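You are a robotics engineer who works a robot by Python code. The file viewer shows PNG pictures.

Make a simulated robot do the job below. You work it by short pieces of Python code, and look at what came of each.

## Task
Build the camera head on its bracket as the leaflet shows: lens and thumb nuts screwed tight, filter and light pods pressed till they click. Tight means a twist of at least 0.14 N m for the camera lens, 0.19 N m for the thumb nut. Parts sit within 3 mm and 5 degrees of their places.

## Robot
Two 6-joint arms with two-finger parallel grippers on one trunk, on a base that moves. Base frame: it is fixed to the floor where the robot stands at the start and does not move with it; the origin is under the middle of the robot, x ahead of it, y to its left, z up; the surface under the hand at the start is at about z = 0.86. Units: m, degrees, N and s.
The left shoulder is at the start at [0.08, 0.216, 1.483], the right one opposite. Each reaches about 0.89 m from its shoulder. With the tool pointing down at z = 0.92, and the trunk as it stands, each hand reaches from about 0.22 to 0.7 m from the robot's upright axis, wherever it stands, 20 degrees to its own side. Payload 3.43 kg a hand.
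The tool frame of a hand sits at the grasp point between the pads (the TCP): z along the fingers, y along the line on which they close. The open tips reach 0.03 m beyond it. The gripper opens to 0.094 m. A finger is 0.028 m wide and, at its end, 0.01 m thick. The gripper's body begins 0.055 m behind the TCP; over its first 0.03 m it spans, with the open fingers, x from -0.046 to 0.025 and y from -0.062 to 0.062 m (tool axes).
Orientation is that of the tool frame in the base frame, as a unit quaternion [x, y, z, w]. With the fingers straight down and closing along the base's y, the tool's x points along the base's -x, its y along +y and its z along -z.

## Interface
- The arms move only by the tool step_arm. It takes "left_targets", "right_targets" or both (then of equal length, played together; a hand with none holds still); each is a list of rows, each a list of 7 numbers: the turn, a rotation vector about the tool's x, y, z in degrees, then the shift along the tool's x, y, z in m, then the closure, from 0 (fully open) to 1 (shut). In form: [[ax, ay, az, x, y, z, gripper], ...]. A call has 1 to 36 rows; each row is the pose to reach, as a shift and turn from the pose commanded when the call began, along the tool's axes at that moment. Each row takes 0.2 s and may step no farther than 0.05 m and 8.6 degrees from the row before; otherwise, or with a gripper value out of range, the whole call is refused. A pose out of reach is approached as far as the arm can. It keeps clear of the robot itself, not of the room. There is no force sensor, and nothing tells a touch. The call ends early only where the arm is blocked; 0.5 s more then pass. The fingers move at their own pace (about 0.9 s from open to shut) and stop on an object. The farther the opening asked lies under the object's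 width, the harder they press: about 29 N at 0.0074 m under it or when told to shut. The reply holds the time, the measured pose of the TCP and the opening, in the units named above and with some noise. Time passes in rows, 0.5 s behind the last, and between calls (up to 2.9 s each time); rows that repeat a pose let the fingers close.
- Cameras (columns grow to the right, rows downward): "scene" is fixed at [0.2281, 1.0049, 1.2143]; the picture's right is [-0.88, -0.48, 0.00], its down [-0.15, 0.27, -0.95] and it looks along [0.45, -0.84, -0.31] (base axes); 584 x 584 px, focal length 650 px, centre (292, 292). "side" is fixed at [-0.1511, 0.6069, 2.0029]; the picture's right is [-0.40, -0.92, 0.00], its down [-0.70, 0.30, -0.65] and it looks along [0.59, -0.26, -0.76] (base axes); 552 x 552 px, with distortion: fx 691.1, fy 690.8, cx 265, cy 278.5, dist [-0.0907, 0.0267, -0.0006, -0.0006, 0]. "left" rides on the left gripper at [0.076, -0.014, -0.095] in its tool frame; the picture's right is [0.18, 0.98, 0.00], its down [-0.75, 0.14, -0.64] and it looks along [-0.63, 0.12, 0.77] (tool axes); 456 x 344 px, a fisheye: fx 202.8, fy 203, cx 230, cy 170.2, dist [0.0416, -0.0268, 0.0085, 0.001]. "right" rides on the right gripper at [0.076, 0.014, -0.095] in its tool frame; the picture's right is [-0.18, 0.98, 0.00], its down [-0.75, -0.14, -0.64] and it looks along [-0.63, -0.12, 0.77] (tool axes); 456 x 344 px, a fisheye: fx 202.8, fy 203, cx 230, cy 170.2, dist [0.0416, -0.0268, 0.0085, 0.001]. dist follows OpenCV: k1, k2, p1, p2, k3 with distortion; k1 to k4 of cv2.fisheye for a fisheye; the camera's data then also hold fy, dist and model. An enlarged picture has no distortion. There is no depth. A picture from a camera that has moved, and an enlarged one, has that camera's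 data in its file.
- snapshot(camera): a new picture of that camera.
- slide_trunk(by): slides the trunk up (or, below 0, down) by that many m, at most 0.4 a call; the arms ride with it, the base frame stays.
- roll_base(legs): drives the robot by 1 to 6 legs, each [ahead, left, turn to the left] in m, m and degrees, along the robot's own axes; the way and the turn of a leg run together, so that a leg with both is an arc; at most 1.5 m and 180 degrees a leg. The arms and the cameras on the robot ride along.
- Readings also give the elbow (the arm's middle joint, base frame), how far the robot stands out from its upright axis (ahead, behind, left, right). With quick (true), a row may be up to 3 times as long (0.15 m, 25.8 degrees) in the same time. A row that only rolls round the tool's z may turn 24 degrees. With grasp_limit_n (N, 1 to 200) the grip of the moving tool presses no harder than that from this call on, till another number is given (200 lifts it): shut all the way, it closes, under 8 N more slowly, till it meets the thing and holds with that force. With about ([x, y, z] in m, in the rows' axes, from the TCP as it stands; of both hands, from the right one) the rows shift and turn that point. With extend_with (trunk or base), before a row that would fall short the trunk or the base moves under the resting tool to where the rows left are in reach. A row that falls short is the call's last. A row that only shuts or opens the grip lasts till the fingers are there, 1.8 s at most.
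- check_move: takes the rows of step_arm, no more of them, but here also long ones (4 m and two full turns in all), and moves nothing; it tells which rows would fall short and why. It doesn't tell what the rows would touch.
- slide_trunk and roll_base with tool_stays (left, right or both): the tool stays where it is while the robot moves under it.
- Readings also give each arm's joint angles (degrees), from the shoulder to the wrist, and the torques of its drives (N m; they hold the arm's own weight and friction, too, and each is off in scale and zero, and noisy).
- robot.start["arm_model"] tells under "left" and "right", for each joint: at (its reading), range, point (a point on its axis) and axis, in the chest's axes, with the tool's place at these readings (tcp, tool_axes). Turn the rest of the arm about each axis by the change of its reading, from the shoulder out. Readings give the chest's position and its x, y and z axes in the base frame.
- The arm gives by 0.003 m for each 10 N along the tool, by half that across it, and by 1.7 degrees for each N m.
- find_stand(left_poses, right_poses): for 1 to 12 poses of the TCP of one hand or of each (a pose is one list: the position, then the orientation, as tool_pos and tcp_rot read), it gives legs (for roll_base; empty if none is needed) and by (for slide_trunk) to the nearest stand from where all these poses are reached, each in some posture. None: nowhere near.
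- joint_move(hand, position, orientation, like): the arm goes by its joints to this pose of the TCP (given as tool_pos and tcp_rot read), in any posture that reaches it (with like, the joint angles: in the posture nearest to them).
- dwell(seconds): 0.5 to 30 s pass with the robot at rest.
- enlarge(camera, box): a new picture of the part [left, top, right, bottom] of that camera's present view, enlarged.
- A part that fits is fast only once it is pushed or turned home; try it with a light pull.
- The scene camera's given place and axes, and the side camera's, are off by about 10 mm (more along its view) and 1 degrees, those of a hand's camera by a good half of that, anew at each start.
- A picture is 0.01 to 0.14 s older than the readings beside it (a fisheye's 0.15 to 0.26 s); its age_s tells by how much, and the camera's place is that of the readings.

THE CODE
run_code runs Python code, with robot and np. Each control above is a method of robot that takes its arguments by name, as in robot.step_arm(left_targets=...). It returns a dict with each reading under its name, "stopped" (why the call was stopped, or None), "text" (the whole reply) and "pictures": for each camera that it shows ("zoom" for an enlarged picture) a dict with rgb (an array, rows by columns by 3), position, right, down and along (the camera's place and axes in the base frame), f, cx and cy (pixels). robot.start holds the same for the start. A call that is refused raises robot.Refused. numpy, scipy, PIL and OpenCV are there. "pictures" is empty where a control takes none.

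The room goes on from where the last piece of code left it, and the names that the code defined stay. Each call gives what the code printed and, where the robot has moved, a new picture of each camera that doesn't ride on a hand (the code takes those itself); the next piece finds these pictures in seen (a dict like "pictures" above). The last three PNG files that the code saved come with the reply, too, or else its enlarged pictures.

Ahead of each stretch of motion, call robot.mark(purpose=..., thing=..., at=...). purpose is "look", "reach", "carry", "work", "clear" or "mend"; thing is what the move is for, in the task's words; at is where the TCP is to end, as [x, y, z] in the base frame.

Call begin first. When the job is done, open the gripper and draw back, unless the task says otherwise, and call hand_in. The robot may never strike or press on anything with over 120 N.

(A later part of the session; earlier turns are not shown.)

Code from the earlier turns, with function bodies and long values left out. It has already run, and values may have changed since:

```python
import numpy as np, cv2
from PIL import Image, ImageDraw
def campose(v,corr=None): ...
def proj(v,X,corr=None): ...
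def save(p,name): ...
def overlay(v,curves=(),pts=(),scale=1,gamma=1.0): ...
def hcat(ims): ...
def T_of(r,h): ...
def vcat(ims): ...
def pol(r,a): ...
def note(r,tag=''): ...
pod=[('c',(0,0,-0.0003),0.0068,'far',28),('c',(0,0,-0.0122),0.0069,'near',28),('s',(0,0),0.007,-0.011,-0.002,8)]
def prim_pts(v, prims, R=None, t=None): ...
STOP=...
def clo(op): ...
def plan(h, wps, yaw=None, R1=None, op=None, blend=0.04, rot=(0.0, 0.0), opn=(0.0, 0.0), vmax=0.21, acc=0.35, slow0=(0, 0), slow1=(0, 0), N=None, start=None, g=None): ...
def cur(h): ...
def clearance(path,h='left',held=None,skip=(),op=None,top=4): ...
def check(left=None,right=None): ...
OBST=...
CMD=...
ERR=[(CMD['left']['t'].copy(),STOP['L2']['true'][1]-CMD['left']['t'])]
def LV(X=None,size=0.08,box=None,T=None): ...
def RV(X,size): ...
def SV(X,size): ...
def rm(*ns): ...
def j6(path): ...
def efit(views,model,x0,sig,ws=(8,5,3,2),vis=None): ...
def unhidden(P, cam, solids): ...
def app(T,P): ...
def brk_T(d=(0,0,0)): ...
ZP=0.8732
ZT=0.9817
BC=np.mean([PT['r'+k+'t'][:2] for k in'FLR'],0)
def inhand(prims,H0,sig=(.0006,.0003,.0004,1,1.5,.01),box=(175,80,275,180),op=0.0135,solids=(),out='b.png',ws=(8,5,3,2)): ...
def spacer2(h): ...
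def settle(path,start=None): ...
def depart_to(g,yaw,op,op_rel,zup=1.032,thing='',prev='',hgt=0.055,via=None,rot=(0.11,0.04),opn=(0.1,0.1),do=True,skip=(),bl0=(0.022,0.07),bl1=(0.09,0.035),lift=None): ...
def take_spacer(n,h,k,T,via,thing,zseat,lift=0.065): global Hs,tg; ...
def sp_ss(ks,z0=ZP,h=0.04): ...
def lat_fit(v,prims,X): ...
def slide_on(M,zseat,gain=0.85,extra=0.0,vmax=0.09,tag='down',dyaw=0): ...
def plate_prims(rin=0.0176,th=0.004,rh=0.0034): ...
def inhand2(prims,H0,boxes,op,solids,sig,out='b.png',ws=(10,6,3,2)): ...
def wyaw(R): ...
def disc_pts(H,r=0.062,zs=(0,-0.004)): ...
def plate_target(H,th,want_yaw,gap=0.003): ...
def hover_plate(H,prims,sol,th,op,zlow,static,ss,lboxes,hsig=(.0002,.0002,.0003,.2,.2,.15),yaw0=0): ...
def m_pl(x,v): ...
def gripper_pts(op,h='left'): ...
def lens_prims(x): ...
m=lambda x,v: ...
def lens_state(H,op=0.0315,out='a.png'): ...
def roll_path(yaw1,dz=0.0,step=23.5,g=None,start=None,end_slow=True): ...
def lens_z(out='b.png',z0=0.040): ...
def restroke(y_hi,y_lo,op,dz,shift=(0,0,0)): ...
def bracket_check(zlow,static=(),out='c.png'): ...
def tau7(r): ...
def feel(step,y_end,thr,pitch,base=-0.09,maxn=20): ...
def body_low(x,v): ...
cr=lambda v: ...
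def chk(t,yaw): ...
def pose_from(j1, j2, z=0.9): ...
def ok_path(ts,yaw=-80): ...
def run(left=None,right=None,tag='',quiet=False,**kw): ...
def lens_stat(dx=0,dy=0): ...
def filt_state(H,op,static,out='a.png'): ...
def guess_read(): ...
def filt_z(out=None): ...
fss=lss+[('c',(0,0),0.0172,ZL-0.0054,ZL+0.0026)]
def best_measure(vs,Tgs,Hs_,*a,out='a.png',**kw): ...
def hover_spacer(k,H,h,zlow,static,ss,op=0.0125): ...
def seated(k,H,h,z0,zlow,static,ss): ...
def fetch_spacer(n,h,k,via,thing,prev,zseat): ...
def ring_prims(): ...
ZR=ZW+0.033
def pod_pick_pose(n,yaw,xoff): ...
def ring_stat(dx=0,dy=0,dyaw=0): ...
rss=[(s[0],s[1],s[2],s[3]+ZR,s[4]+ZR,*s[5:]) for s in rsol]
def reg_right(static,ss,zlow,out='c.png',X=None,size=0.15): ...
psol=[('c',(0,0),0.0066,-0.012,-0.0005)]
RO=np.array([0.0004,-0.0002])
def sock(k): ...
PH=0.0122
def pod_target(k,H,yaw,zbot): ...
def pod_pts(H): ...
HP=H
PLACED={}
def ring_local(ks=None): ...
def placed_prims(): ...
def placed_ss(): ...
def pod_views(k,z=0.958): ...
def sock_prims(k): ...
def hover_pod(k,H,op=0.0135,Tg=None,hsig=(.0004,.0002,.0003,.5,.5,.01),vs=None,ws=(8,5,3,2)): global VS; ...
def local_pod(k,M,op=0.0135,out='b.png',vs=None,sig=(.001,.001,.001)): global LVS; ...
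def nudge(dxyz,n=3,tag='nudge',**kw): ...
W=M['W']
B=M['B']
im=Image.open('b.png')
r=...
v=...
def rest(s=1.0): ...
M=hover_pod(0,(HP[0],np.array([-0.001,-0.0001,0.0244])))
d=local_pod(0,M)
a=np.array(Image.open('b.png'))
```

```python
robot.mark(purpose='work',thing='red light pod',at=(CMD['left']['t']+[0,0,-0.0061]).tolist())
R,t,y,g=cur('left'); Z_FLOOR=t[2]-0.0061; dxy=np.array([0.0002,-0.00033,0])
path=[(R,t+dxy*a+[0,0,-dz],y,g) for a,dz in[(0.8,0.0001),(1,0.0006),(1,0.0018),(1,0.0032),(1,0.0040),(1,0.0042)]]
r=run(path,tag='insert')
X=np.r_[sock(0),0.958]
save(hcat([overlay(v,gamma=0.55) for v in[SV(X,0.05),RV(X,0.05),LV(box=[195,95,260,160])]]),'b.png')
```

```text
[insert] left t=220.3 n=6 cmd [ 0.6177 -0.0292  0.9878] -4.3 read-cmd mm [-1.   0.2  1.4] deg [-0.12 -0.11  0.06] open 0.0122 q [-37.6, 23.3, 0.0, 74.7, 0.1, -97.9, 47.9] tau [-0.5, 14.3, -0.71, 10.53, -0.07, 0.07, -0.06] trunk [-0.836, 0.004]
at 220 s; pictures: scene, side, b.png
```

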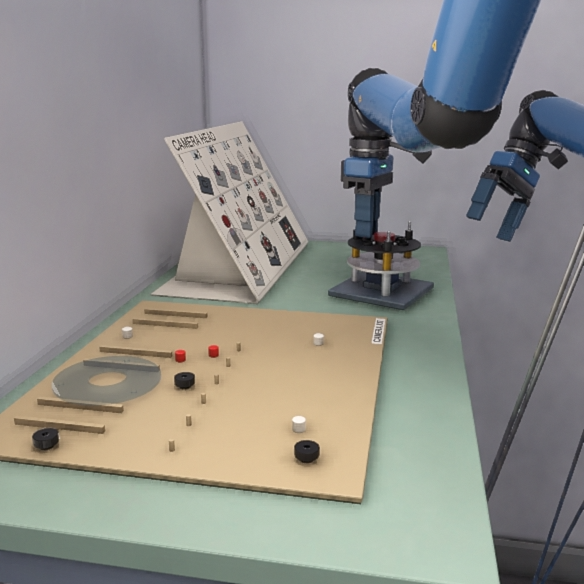

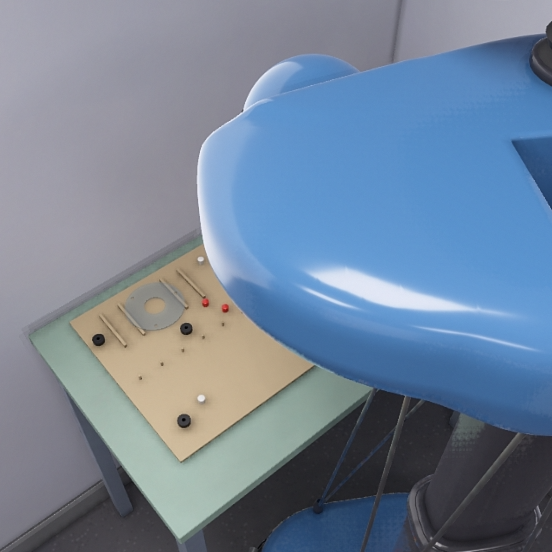

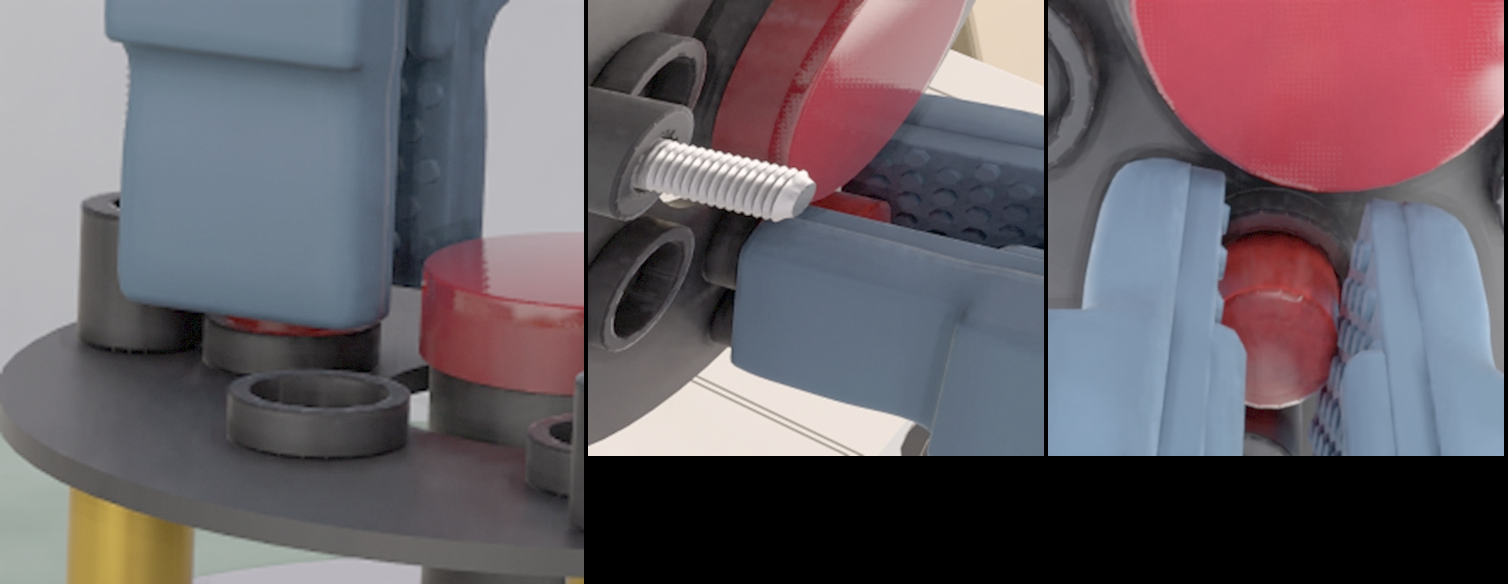

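```python
def shift_of(a,b,box):
    # sub-pixel shift of a patch from picture a to picture b
    x0,y0,x1,y1=box; A=cv2.GaussianBlur(np.asarray(a['rgb']).astype(np.float32),(0,0),1); Bm=cv2.GaussianBlur(np.asarray(b['rgb']).astype(np.float32),(0,0),1)
    m=cv2.matchTemplate(Bm,A[y0:y1,x0:x1],cv2.TM_CCOEFF_NORMED); j,i=np.unravel_index(m.argmax(),m.shape)
    f=lambda a,b,c:0.5*(a-c)/(a-2*b+c)
    return np.array([i+f(*m[j,i-1:i+2])-x0,j+f(*m[j-1:j+2,i])-y0]).round(1),round(float(m.max()),2)
v0=SV(X,0.05); ims=[overlay(v0,gamma=0.55)]
for over in(0.002,0.005,0.008):
    dz=Z_FLOOR-over-CMD['left']['t'][2]
    r=nudge([0,0,dz],n=3,tag='press',quiet=True); v=SV(X,0.05); ims.append(overlay(v,gamma=0.55))
    print(over,'F',round((10.45-r['left_joint torques'][3])/0.315,1),'read-cmd',((T_of(r,'left')[1]-CMD['left']['t'])*1000).round(1),'finger',shift_of(v0,v,(100,20,400,120)),'ring',shift_of(v0,v,(220,365,420,470)),r['left_opening'])
save(vcat([hcat(ims[:2]),hcat(ims[2:])]),'b.png'); save(overlay(LV(box=[195,95,260,160]),gamma=0.55),'c.png')
```

```text
0.002 F 6.7 read-cmd [-0.3 -1.   3.4] finger (array([-0.5, 20. ]), 1.0) ring (array([-1.9,  0.5]), 0.99) 0.0123
0.005 F 14.9 read-cmd [-0.3 -1.1  6.3] finger (array([-0.2, 20.6]), 1.0) ring (array([-2. ,  0.6]), 0.99) 0.0122
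0.008 F 20.2 read-cmd [-0.2 -0.4  8.7] finger (array([-0.5, 26.6]), 1.0) ring (array([-2. ,  0.6]), 0.99) 0.0123
at 223 s; pictures: scene, side, b.png, c.png
```

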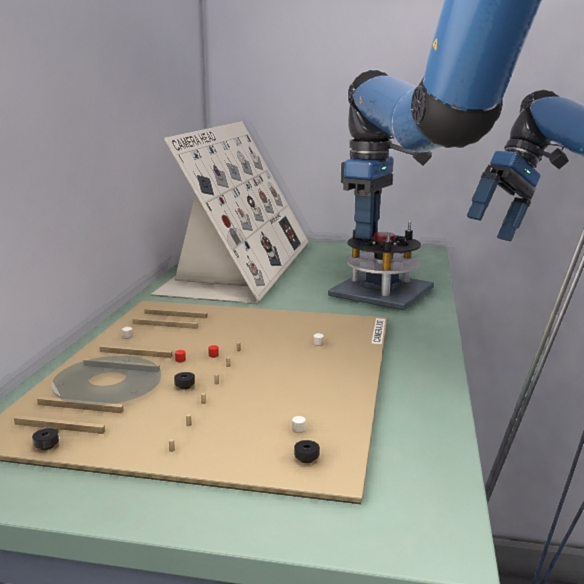

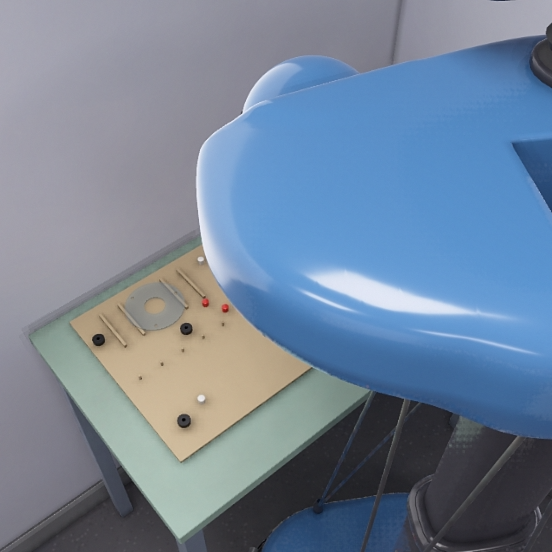

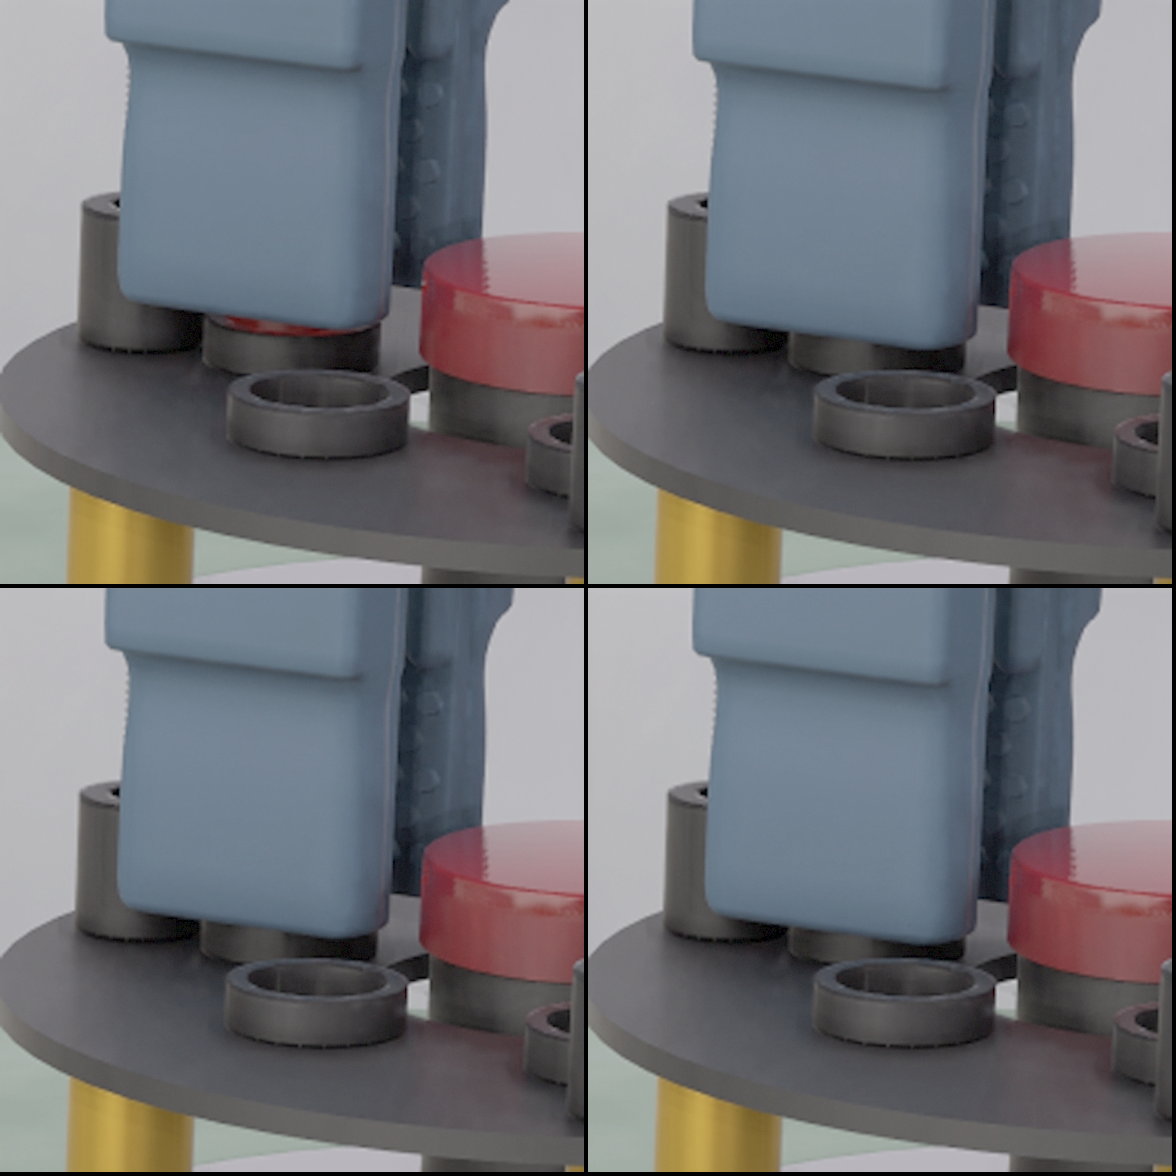

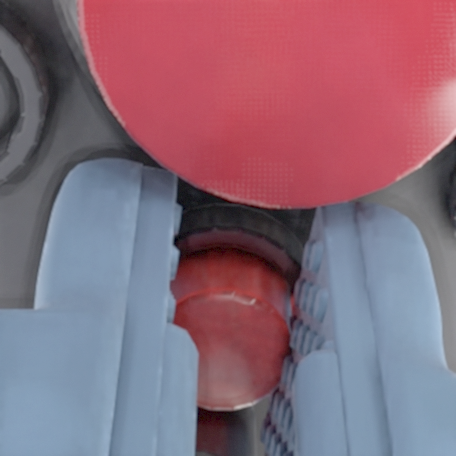

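```python
vL0=LV(box=[195,95,260,160])
r=nudge([0,0,Z_FLOOR+0.001-CMD['left']['t'][2]],n=5,tag='pull'); v=SV(X,0.05)
print('F',round((10.45-r['left_joint torques'][3])/0.315,1),'finger',shift_of(v0,v,(100,20,400,120)),'ring',shift_of(v0,v,(220,365,420,470)))
vL=LV(box=[195,95,260,160])
save(hcat([overlay(u,gamma=0.55) for u in(v,vL0,vL)]),'b.png')
```

```text
[pull] left t=224.1 n=5 cmd [ 0.6177 -0.0292  0.9869] -4.3 read-cmd mm [ 0.3 -0.1  0.3] deg [-0.23  0.01  0.06] open 0.0123 q [-37.6, 23.4, 0.0, 74.4, 0.1, -97.6, 48.0] tau [-0.67, 15.42, -0.45, 10.42, -0.15, 0.16, -0.09] trunk [-0.836, 0.004]
F 0.1 finger (array([-1.3,  9.7]), 1.0) ring (array([ -2.1, -16.2]), 0.99)
at 224 s; pictures: scene, side, b.png
```

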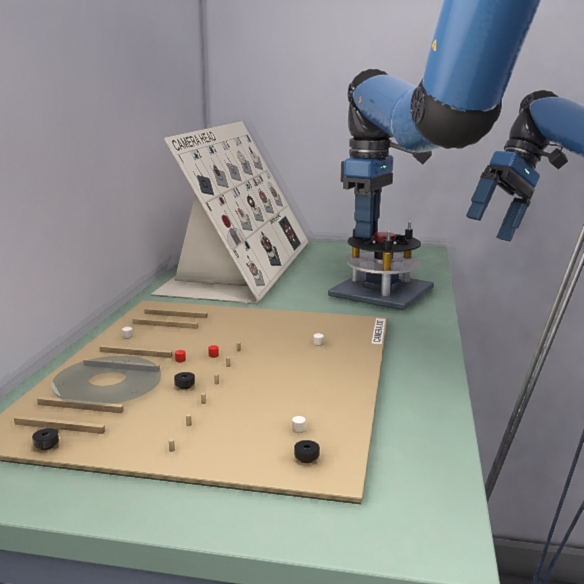

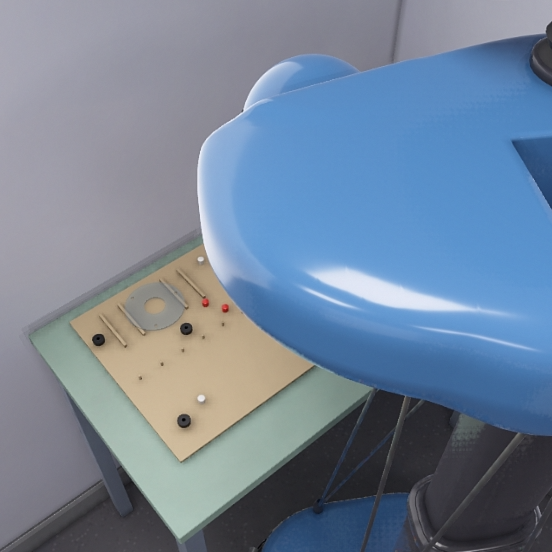

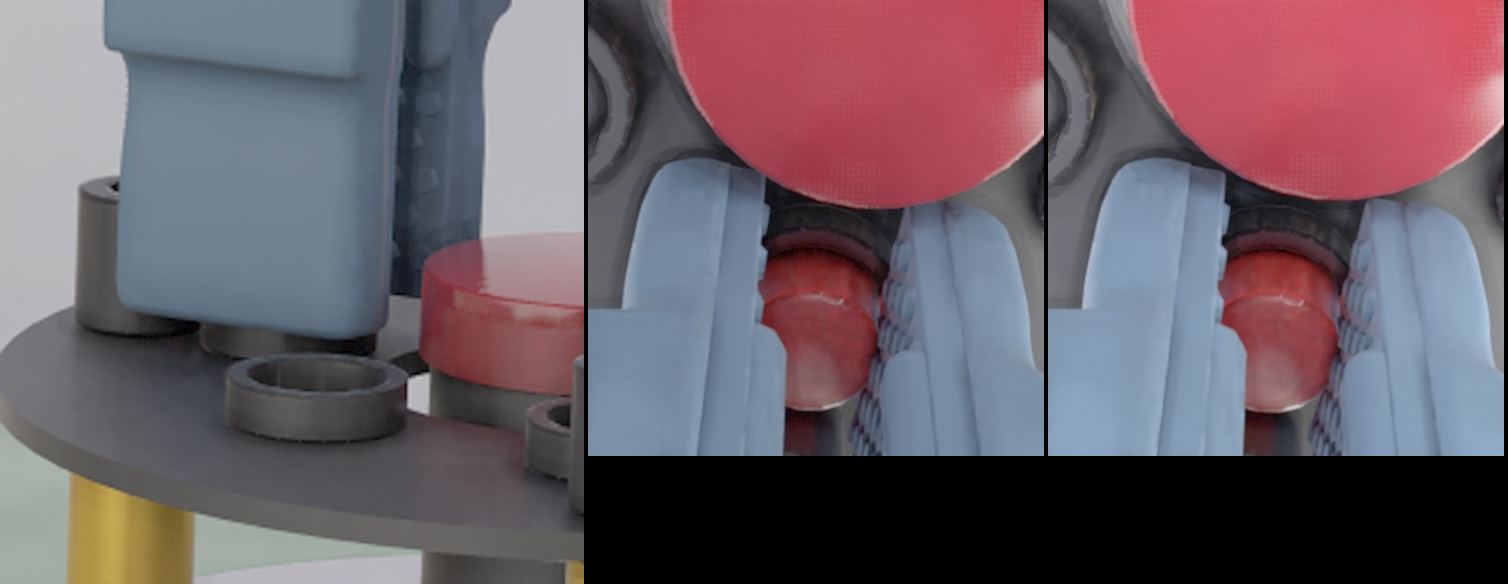

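```python
r=nudge([0,0,-0.0019],n=2,tag='set back')
PLACED[0]=ZR+PH
ERR.append((np.array([0.6175,-0.0288,0.992]),np.array([0.0007,-0.00065,0.0004])))
OBST['p0']=(*sock(0),0.007,ZR+0.013)
g=pod_pick_pose('rC',-64.3,0.0016); print(g)
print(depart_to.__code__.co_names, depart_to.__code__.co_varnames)
p=depart_to(g,-64.3,0.024,0.0185,thing='red light pod',prev='red light pod',do=False,skip=('p0',))
if p: 
    for q in p: print(q[1].round(4),round(q[2],1),round(0.094*(1-q[3]),4))
```

```text
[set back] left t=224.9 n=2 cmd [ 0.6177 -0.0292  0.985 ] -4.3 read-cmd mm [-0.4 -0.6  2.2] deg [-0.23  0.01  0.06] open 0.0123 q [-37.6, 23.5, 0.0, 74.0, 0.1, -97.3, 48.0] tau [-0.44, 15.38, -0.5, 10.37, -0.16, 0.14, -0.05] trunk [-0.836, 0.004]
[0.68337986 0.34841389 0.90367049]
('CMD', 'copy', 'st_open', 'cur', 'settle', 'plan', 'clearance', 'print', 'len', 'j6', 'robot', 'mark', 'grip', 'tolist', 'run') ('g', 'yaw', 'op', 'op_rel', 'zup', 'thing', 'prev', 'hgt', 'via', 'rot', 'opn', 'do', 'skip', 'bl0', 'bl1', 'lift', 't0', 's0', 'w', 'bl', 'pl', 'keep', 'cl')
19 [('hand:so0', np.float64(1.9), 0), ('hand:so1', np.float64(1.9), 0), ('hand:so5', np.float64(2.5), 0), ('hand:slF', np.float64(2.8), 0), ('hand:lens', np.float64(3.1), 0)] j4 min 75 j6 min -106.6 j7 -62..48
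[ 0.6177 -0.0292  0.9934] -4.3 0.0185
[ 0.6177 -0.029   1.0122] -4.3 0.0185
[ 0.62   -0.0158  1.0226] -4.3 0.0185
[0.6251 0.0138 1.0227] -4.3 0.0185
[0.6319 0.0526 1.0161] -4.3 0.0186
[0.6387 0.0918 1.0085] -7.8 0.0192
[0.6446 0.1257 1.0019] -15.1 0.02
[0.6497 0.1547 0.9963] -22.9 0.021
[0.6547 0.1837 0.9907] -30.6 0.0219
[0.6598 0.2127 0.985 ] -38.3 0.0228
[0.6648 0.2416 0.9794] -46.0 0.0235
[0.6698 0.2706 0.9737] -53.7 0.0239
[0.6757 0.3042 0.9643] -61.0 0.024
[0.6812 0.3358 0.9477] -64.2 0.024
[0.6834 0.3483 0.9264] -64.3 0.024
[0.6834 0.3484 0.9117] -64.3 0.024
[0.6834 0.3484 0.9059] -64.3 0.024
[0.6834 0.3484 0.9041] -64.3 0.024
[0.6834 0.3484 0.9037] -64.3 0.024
at 225 s; pictures: scene, side
```

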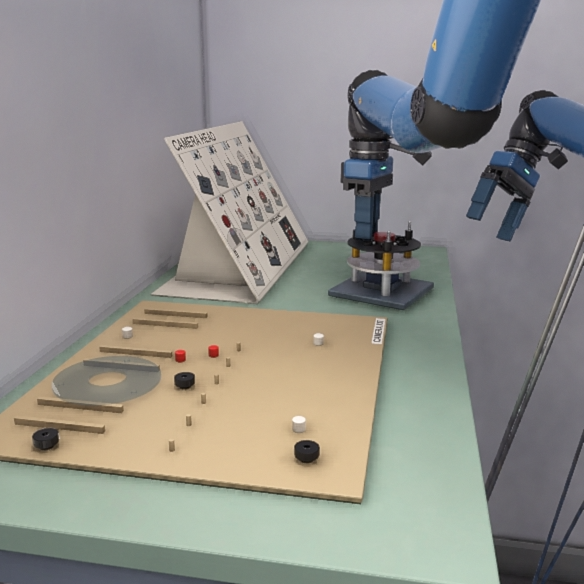

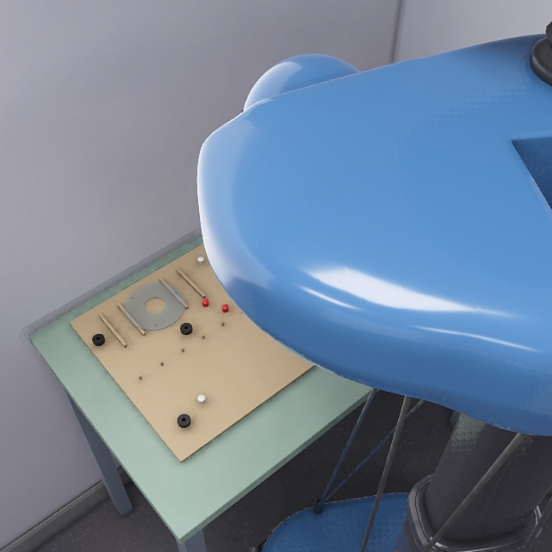

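```python
depart_to(g,-64.3,0.024,0.0185,thing='red light pod',prev='red light pod',skip=('p0',))
def pod_open_fit(xoff,op=0.024,z=0.0247):
    return inhand(pod,(CMD['left']['R'].T,np.array([xoff,0,z])),sig=(.001,.001,.0003,.3,.3,.01),op=op,solids=psol)
H=pod_open_fit(0.0016)
def ring_look(out='c.png'):
    X=np.r_[BC[:2],0.955]; vs=[SV(X,0.14),RV(X,0.15)]
    st=ring_stat()+placed_prims()
    def model(x,v):
        B=brk_T(x[:3]); return prim_pts(v,st,B[0],B[1]+[0,0,x[3]])
    def vis(x,v):
        B=brk_T(x[:3]); so=[('g',STOP['R2']['true'],0.094)]+[('c',B,pol(0.052,a),0.0026,ZP,ZT-0.001) for a in(0,120,240)]+[(s[0],B,*s[1:]) for s in rss+fss+placed_ss()]
        return unhidden(model(x,v)[0],campose(v)[1],so)
    x,q=efit(vs,model,[*RO,0,0],[.0006,.0006,.5,.0005],vis=vis); print('ring',(x*[1000,1000,1,1000]).round(2),q['inl'],q['n'])
    save(hcat([overlay(v,[model(x,v)[0][v['_vis']]],gamma=0.55) for v in vs]),out); return x
xr=ring_look()
```

```text
19 [('hand:so0', np.float64(1.9), 0), ('hand:so1', np.float64(1.9), 0), ('hand:so5', np.float64(2.5), 0), ('hand:slF', np.float64(2.8), 0), ('hand:lens', np.float64(3.1), 0)] j4 min 75 j6 min -106.6 j7 -62..48
[to red light pod] left t=229.6 n=19 cmd [0.6834 0.3484 0.9037] -64.3 read-cmd mm [-0.5 -1.6  0.7] deg [0.06 0.1  0.03] open 0.0241 q [11.9, 2.7, 0.0, 87.7, -0.1, -90.5, -61.5] tau [-1.12, 8.42, -0.53, 10.24, -0.13, 0.17, -0.03] trunk [-0.836, 0.004]
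in hand [ 2.25 -1.37 24.72] [-0.01  0.    0.  ] 0.93 0.28 [43]
ring [ 0.35  0.21 -0.01  0.02] 0.88 [470, 453]
at 230 s; pictures: scene, side, b.png, c.png
```

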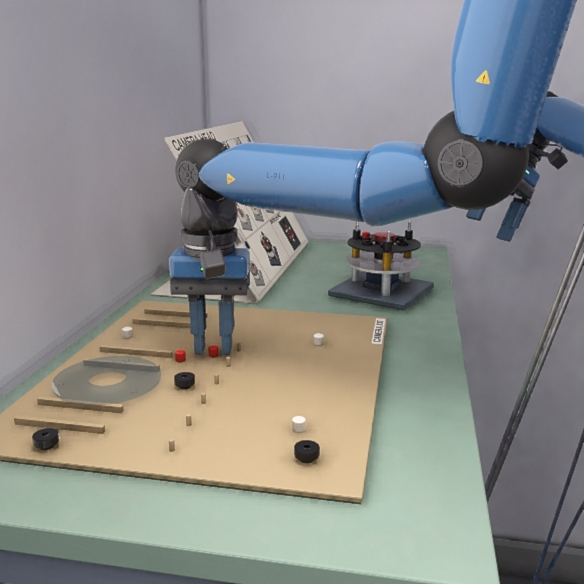

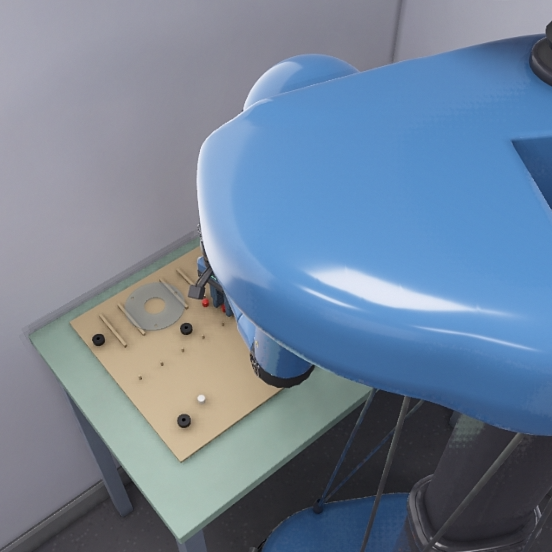

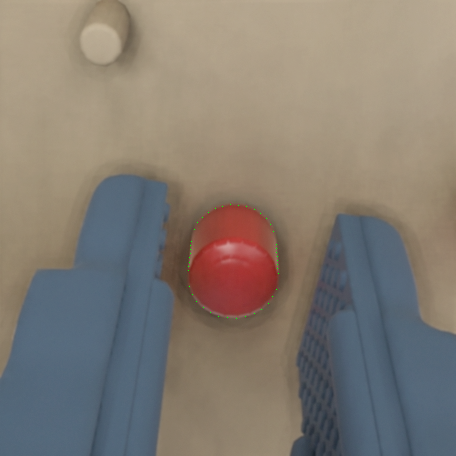

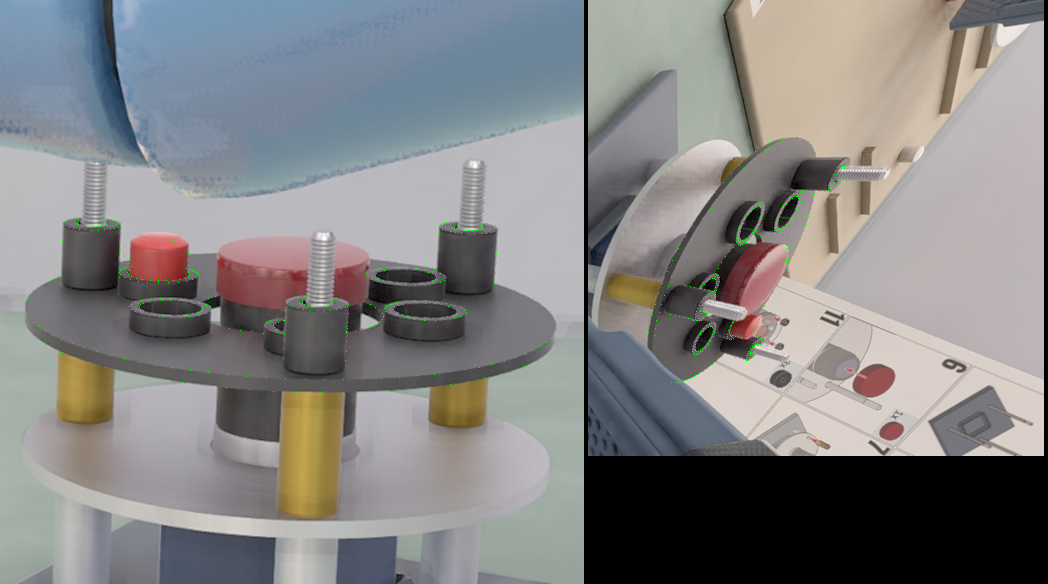

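```python
RO=np.array(xr[:2])
def close_on(H,xoff,gain=0.8,yoff=-0.0002):
    R,t,y,g=cur('left'); d=R@np.array([H[1][0]-xoff,H[1][1]-yoff,0])*gain
    return run([(R,t+d,y,clo(0.0195)),(R,t+d,y,1.0)],tag='close')
close_on(H,0.0016)
HP=pod_open_fit(0.0016,op=0.0125)
def plan_pod_carry(n,k,H,yaw,via,zbot=0.9575,ztop=1.034,lift=0.075,rot=(0.03,0.06)):
    tt=pod_target(k,H,yaw,zbot); tc=tt-EB; t0=CMD['left']['t']; rm(n)
    path=settle(plan('left',[t0+[0,0,lift],via,[tc[0],tc[1],ztop],tc],yaw=yaw,rot=rot,blend=[(0.055,0.08),(0.08,0.08),(0.03,0.014)],slow0=(0.006,0.04),slow1=(0.025,0.035)))
    print(len(path),tc.round(4),clearance(path,held=pod_pts(H),op=0.0135,top=8),check(path),j6(path)); return path,tt
EB=np.array([0.0007,-0.00065,0.0004])
path,tt=plan_pod_carry('rC',2,HP,-64.3,[0.615,0.14,1.034])
for p in path: print(p[1].round(4),end=' ')
save(SV(np.r_[sock(0),0.958],0.04),'c.png')
```

```text
[close] left t=230.3 n=2 cmd [0.6823 0.3485 0.9037] -64.3 read-cmd mm [-0.  -1.   0.3] deg [0.06 0.1  0.03] open 0.0124 q [12.0, 2.5, 0.0, 87.9, -0.1, -90.5, -61.6] tau [-0.83, 8.54, -0.51, 10.03, -0.11, 0.06, -0.06] trunk [-0.836, 0.004]
in hand [ 0.62  0.03 24.58] [-0.01  0.01 -0.  ] 0.92 0.43 [24]
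19 [0.5696 0.0036 0.9939] [('hand:slL', np.float64(0.7), 17), ('held:so2', np.float64(1.9), 18), ('held:slL', np.float64(3.1), 15), ('hand:lens', np.float64(3.4), 17), ('hand:rodL', np.float64(4.7), 14), ('held:ringpl', np.float64(6.9), 18), ('held:rodL', np.float64(7.1), 13), ('hand:so2', np.float64(8.7), 18)] every row is in reach j4 min 89 j6 min -112.4 j7 -62..-10
[0.6823 0.3485 0.9105] [0.6823 0.3484 0.9274] [0.6798 0.3406 0.9557] [0.6719 0.3162 0.9809] [0.6601 0.2796 0.9969] [0.6476 0.2411 1.0072] [0.6352 0.2025 1.0173] [0.6225 0.1635 1.0256] [0.6096 0.1242 1.0312] [0.5965 0.0846 1.0338] [0.5835 0.0454 1.034 ] [0.5737 0.0159 1.0324] [0.5696 0.0037 1.0217] [0.5696 0.0036 1.0139] [0.5696 0.0036 1.0069] [0.5696 0.0036 0.9999] [0.5696 0.0036 0.9956] [0.5696 0.0036 0.9942] [0.5696 0.0036 0.9939]
at 230 s; pictures: scene, side, b.png, c.png
```

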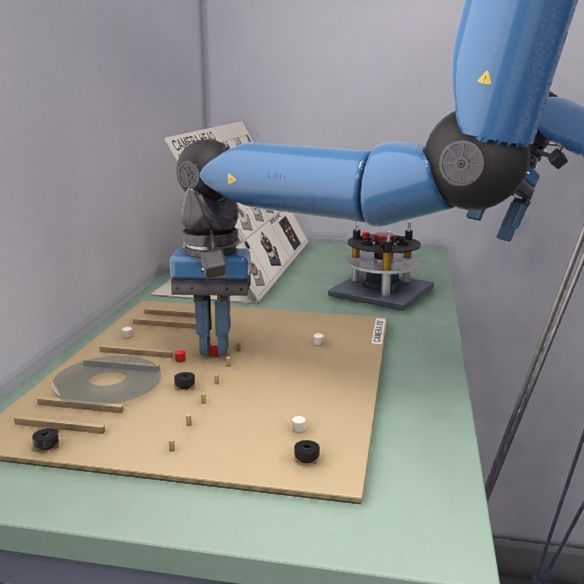

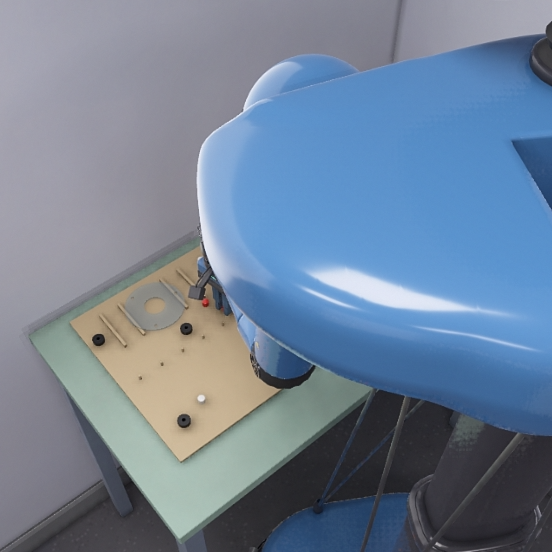

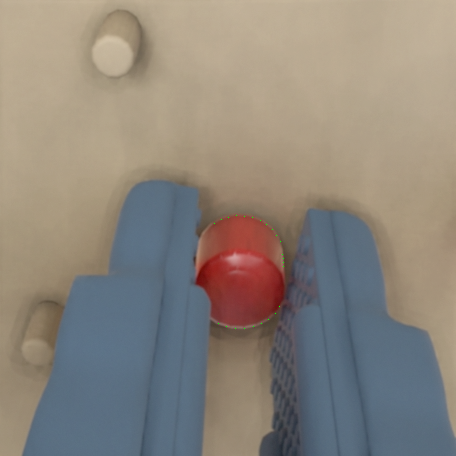

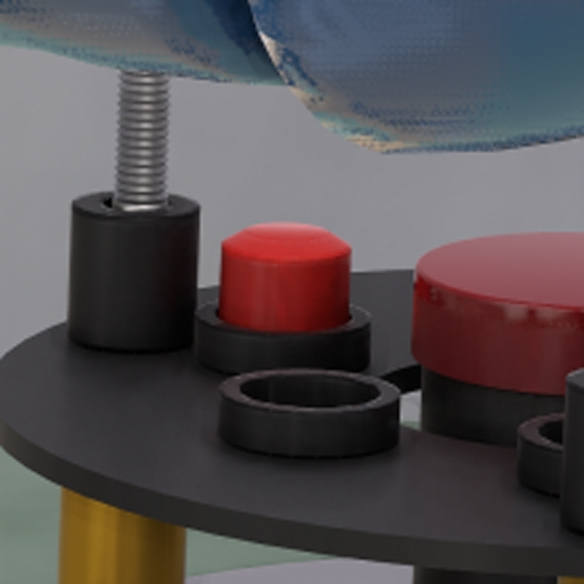

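```python
def redness(v):
    w={k:a for k,a in v.items() if k not in('_f',)}; im=(np.asarray(v['rgb'])/255.)**0.7*255
    c=im[...,0]-im[...,1]; w['_f']=cv2.GaussianBlur(np.repeat(c[...,None],3,2).astype(np.float32),(0,0),1.3); return w
def plan_pod_carry(n,k,H,yaw,via,zbot=0.9607,ztop=1.034,lift=0.075,rot=(0.03,0.06),t0=None):
    tt=pod_target(k,H,yaw,zbot); tc=tt-EB; t0=CMD['left']['t']; rm(n)
    path=settle(plan('left',[t0+[0,0,lift],via,[tc[0],tc[1],ztop],tc],yaw=yaw,rot=rot,blend=[(0.055,0.08),(0.08,0.08),(0.03,0.014)],slow0=(0.006,0.04),slow1=(0.022,0.04)))
    print(len(path),tc.round(4),clearance(path,held=pod_pts(H),op=0.0135,top=6),check(path),j6(path)); return path,tt
path,tt=plan_pod_carry('rC',2,HP,-64.3,[0.615,0.14,1.034])
robot.mark(purpose='carry',thing='red light pod',at=(tt-[0,0,0.0105]).tolist())
run(path,tag='carry rC'); rest(0.6)
def gB(): return CMD['left']['R'],CMD['left']['t']+EB
M=hover_pod(2,HP,Tg=gB()); d=local_pod(2,M)
```

```text
19 [0.5696 0.0036 0.9971] [('hand:slL', np.float64(2.0), 18), ('held:slL', np.float64(3.1), 16), ('hand:lens', np.float64(4.4), 18), ('hand:rodL', np.float64(4.7), 14), ('held:so2', np.float64(5.1), 18), ('held:rodL', np.float64(6.7), 13)] every row is in reach j4 min 89 j6 min -112.4 j7 -62..-10
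[carry rC] left t=234.2 n=19 cmd [0.5696 0.0036 0.9971] -64.3 read-cmd mm [ 0.1 -0.9  0.8] deg [0.06 0.1  0.03] open 0.0124 q [-40.0, 14.5, 0.0, 89.4, 0.0, -104.0, -9.6] tau [-0.88, 11.88, -0.62, 10.53, -0.1, 0.1, -0.08] trunk [-0.836, 0.004]
rest: read-cmd [ 0.2 -1.   0.5] tau [-0.7, 12.74, -0.57, 10.31, -0.08, 0.05, -0.05] open 0.0124
fit 0.84 0.4 [468, 433, 165, 266] | tool-cmd mm [ 0.19 -1.05  1.12] deg [ 0.34  0.09 -0.  ] sd [0.12 0.13 0.16] | right [-0.27  0.28 -0.01] | bracket [0.47 0.03] -0.0
   held in tool [ 0.86 -0.19 24.33] d [ 0.24 -0.02 -0.  ] | world [569.2    3.37 973.87] tilt [0.23 0.29] yaw -0.0
   pod foot - socket floor (mm) [-1.03  0.08 11.47]
local: foot-floor [-1.29  0.17 11.01] sd [0.06 0.09 0.06] shifts [ 0.02 -0.06  0.24 -0.64  0.14  0.01] 0.83 0.36 [66, 126, 59]
at 235 s; pictures: scene, side, a.png, b.png
```

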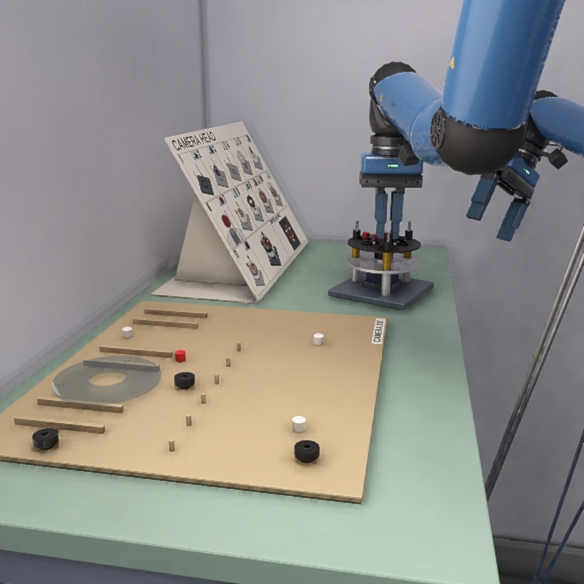

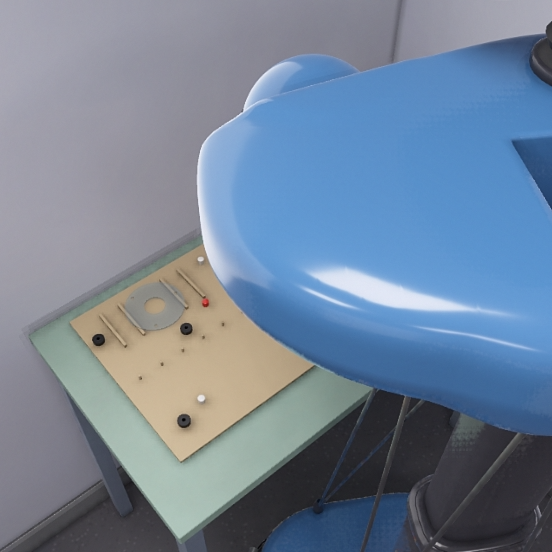

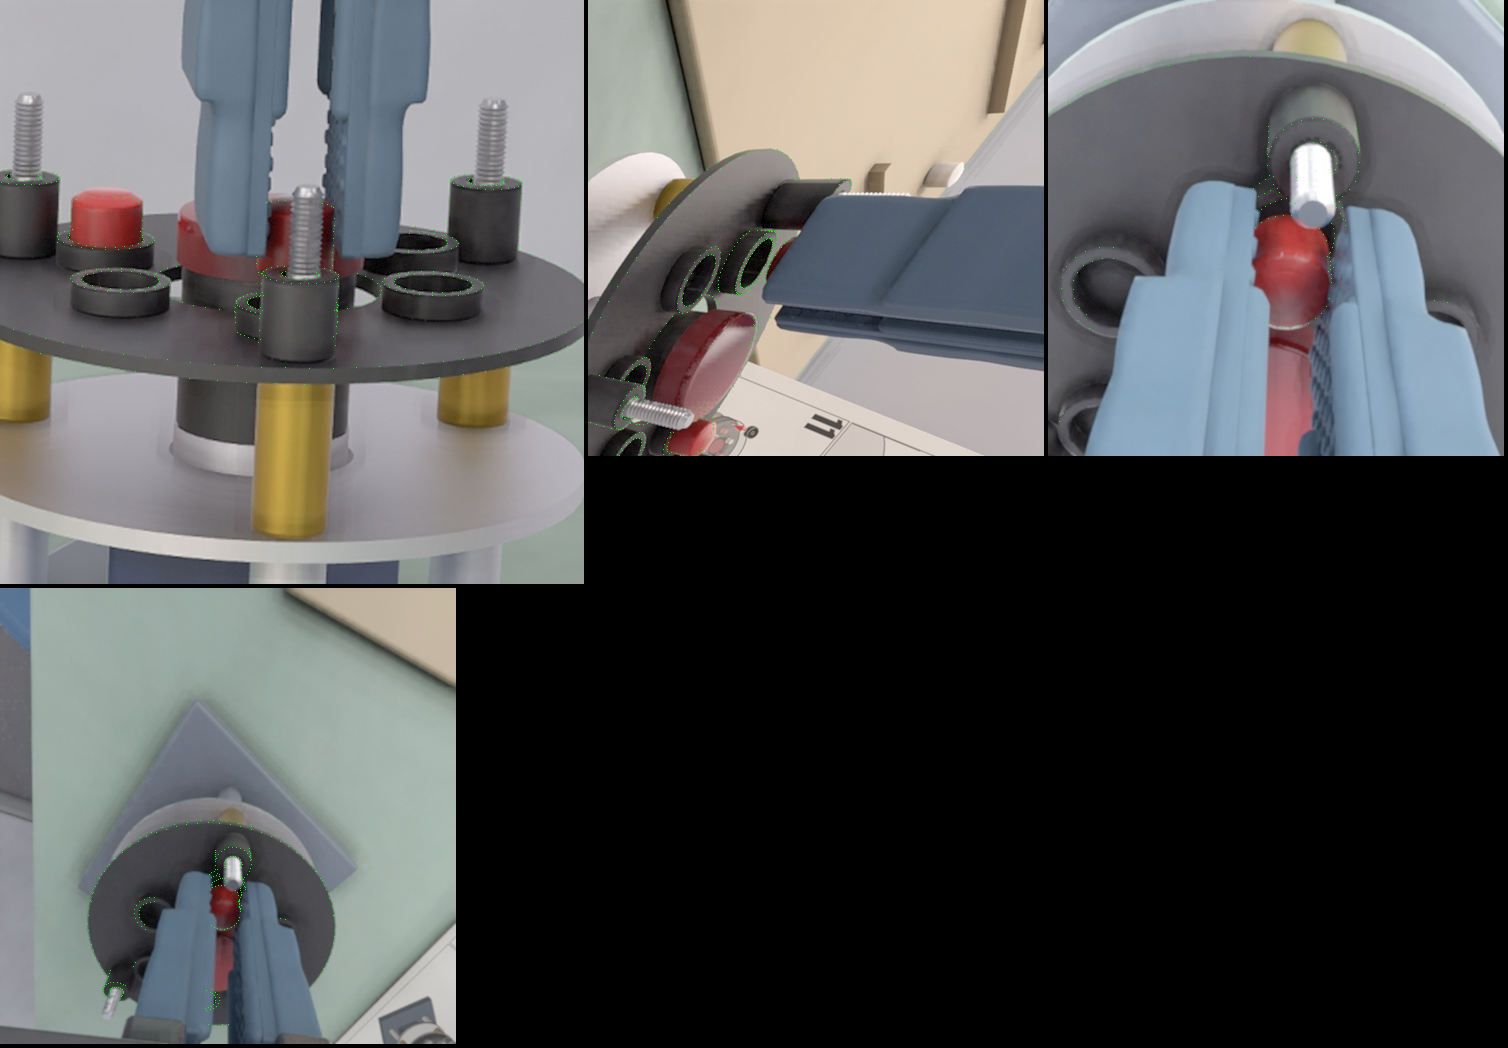

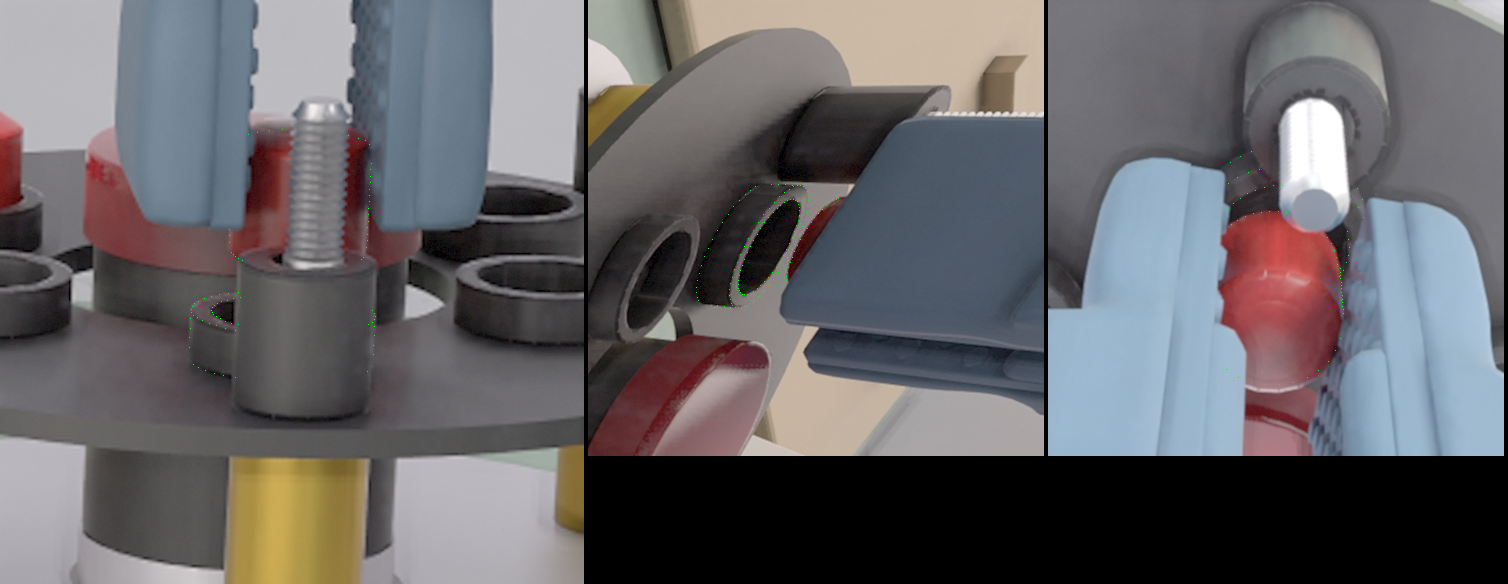

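```python
def insert_pod(k,d,thing,bias=(0,0),stop=0.002,F0=10.4):
    global Z_FLOOR,V0
    R,t,y,g=cur('left'); Z_FLOOR=t[2]-d[2]; dxy=np.r_[-d[:2]+np.array(bias),0]; D=d[2]-stop
    robot.mark(purpose='work',thing=thing,at=[*(t+dxy)[:2],Z_FLOOR])
    path=[(R,t+dxy*a+[0,0,-D*u],y,g) for a,u in[(0.5,0.01),(0.9,0.05),(1,0.15),(1,0.32),(1,0.5),(1,0.68),(1,0.85),(1,0.96),(1,1)]]
    r=run(path,tag='insert'); print('F',round((F0-r['left_joint torques'][3])/0.315,1))
    X=np.r_[sock(k),0.958]; V0=SV(X,0.05)
    save(hcat([overlay(v,gamma=0.55) for v in[V0,RV(X,0.05),LV(box=[195,95,260,160])]]),'b.png'); return r
vh=LVS[0]
insert_pod(2,np.array([-0.00113,0.00012,0.0112]),'red light pod',bias=(0.00006,-0.00013))
print('finger',shift_of(vh,V0,(100,40,240,230)),'ring',shift_of(vh,V0,(230,330,400,470)))
```

```text
[insert] left t=236.7 n=9 cmd [0.5708 0.0033 0.9879] -64.3 read-cmd mm [ 0.  -1.6  1.4] deg [0.06 0.1  0.03] open 0.0124 q [-39.8, 14.6, 0.0, 87.7, 0.0, -102.4, -9.8] tau [-0.64, 12.28, -0.6, 10.26, -0.09, 0.15, -0.06] trunk [-0.836, 0.004]
F 0.4
finger (array([-15.4,   6.8]), 0.85) ring (array([-0.2,  1.9]), 0.97)
at 237 s; pictures: scene, side, b.png
```

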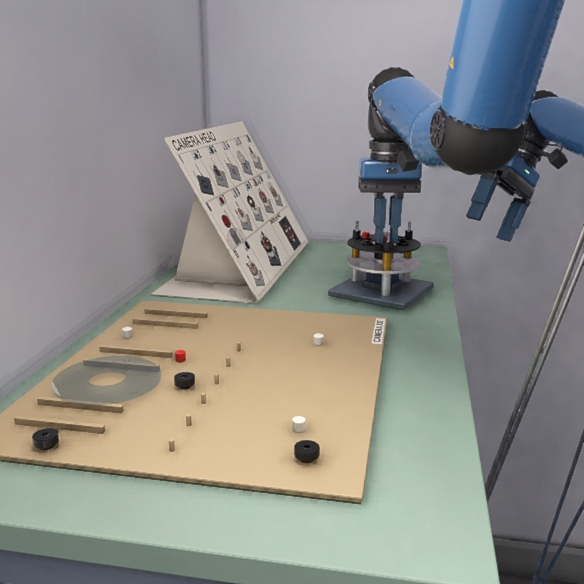

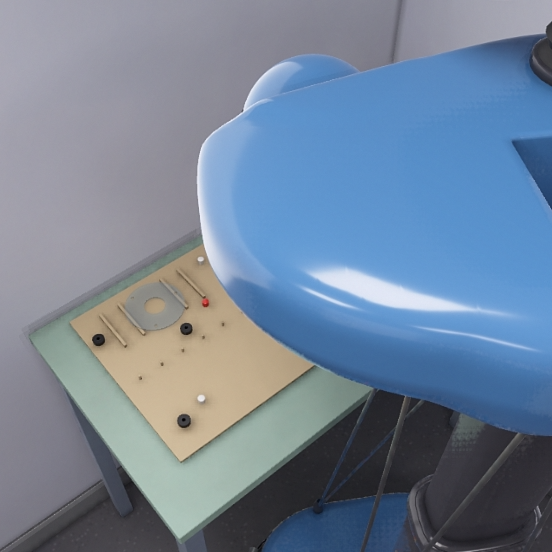

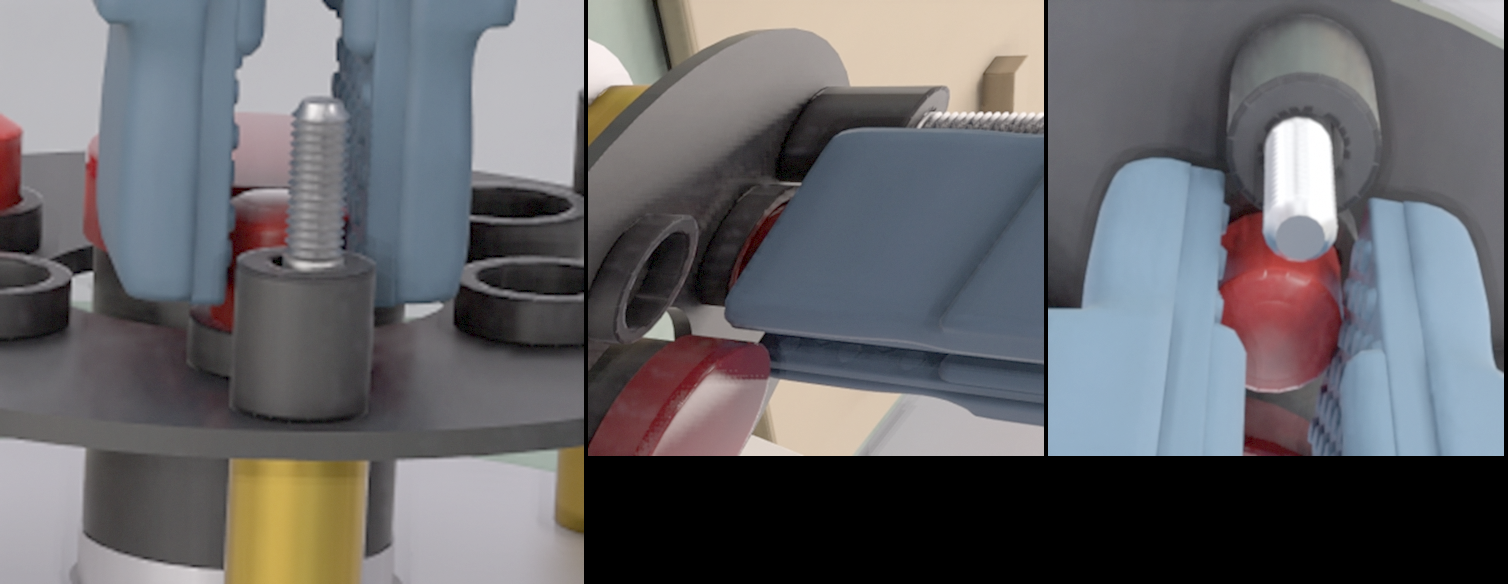

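```python
def press_pull(k,fbox,rbox,over=0.008,up=0.0012,F0=10.4):
    global VP
    X=np.r_[sock(k),0.958]; R,t,y,g=cur('left'); D=t[2]-(Z_FLOOR-over)
    r=run([(R,t-[0,0,D*u],y,g) for u in(0.15,0.4,0.65,0.88,1)],tag='press',quiet=True); VP=SV(X,0.05); l0=LV(box=[195,95,260,160])
    print('press F',round((F0-r['left_joint torques'][3])/0.315,1),'read-cmd',((T_of(r,'left')[1]-CMD['left']['t'])*1000).round(1),'finger',shift_of(V0,VP,fbox),'ring',shift_of(V0,VP,rbox),r['left_opening'])
    r=nudge([0,0,over+up],n=5,tag='pull',quiet=True); v=SV(X,0.05); l1=LV(box=[195,95,260,160])
    print('pull F',round((F0-r['left_joint torques'][3])/0.315,1),'finger',shift_of(VP,v,fbox),'ring',shift_of(VP,v,rbox))
    save(vcat([hcat([overlay(u,gamma=0.55) for u in(VP,v)]),hcat([overlay(u,gamma=0.55) for u in(l0,l1)])]),'b.png')
press_pull(2,(400,30,530,100),(440,262,580,360))
```

```text
Traceback (most recent call last):
  File "code111", line 9, in <module>
    press_pull(2,(400,30,530,100),(440,262,580,360))
    ~~~~~~~~~~^^^^^^^^^^^^^^^^^^^^^^^^^^^^^^^^^^^^^^
  File "code111", line 5, in press_pull
    print('press F',round((F0-r['left_joint torques'][3])/0.315,1),'read-cmd',((T_of(r,'left')[1]-CMD['left']['t'])*1000).round(1),'finger',shift_of(V0,VP,fbox),'ring',shift_of(V0,VP,rbox),r['left_opening'])
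                                                                                                                                                                        ~~~~~~~~^^^^^^^^^^^^
  File "code104", line 6, in shift_of
    return np.array([i+f(*m[j,i-1:i+2])-x0,j+f(*m[j-1:j+2,i])-y0]).round(1),round(float(m.max()),2)
                       ~^^^^^^^^^^^^^^^
TypeError: shift_of.<locals>.<lambda>() missing 1 required positional argument: 'c'
at 238 s; pictures: scene, side, 890_zoom.png, 891_zoom.png
```

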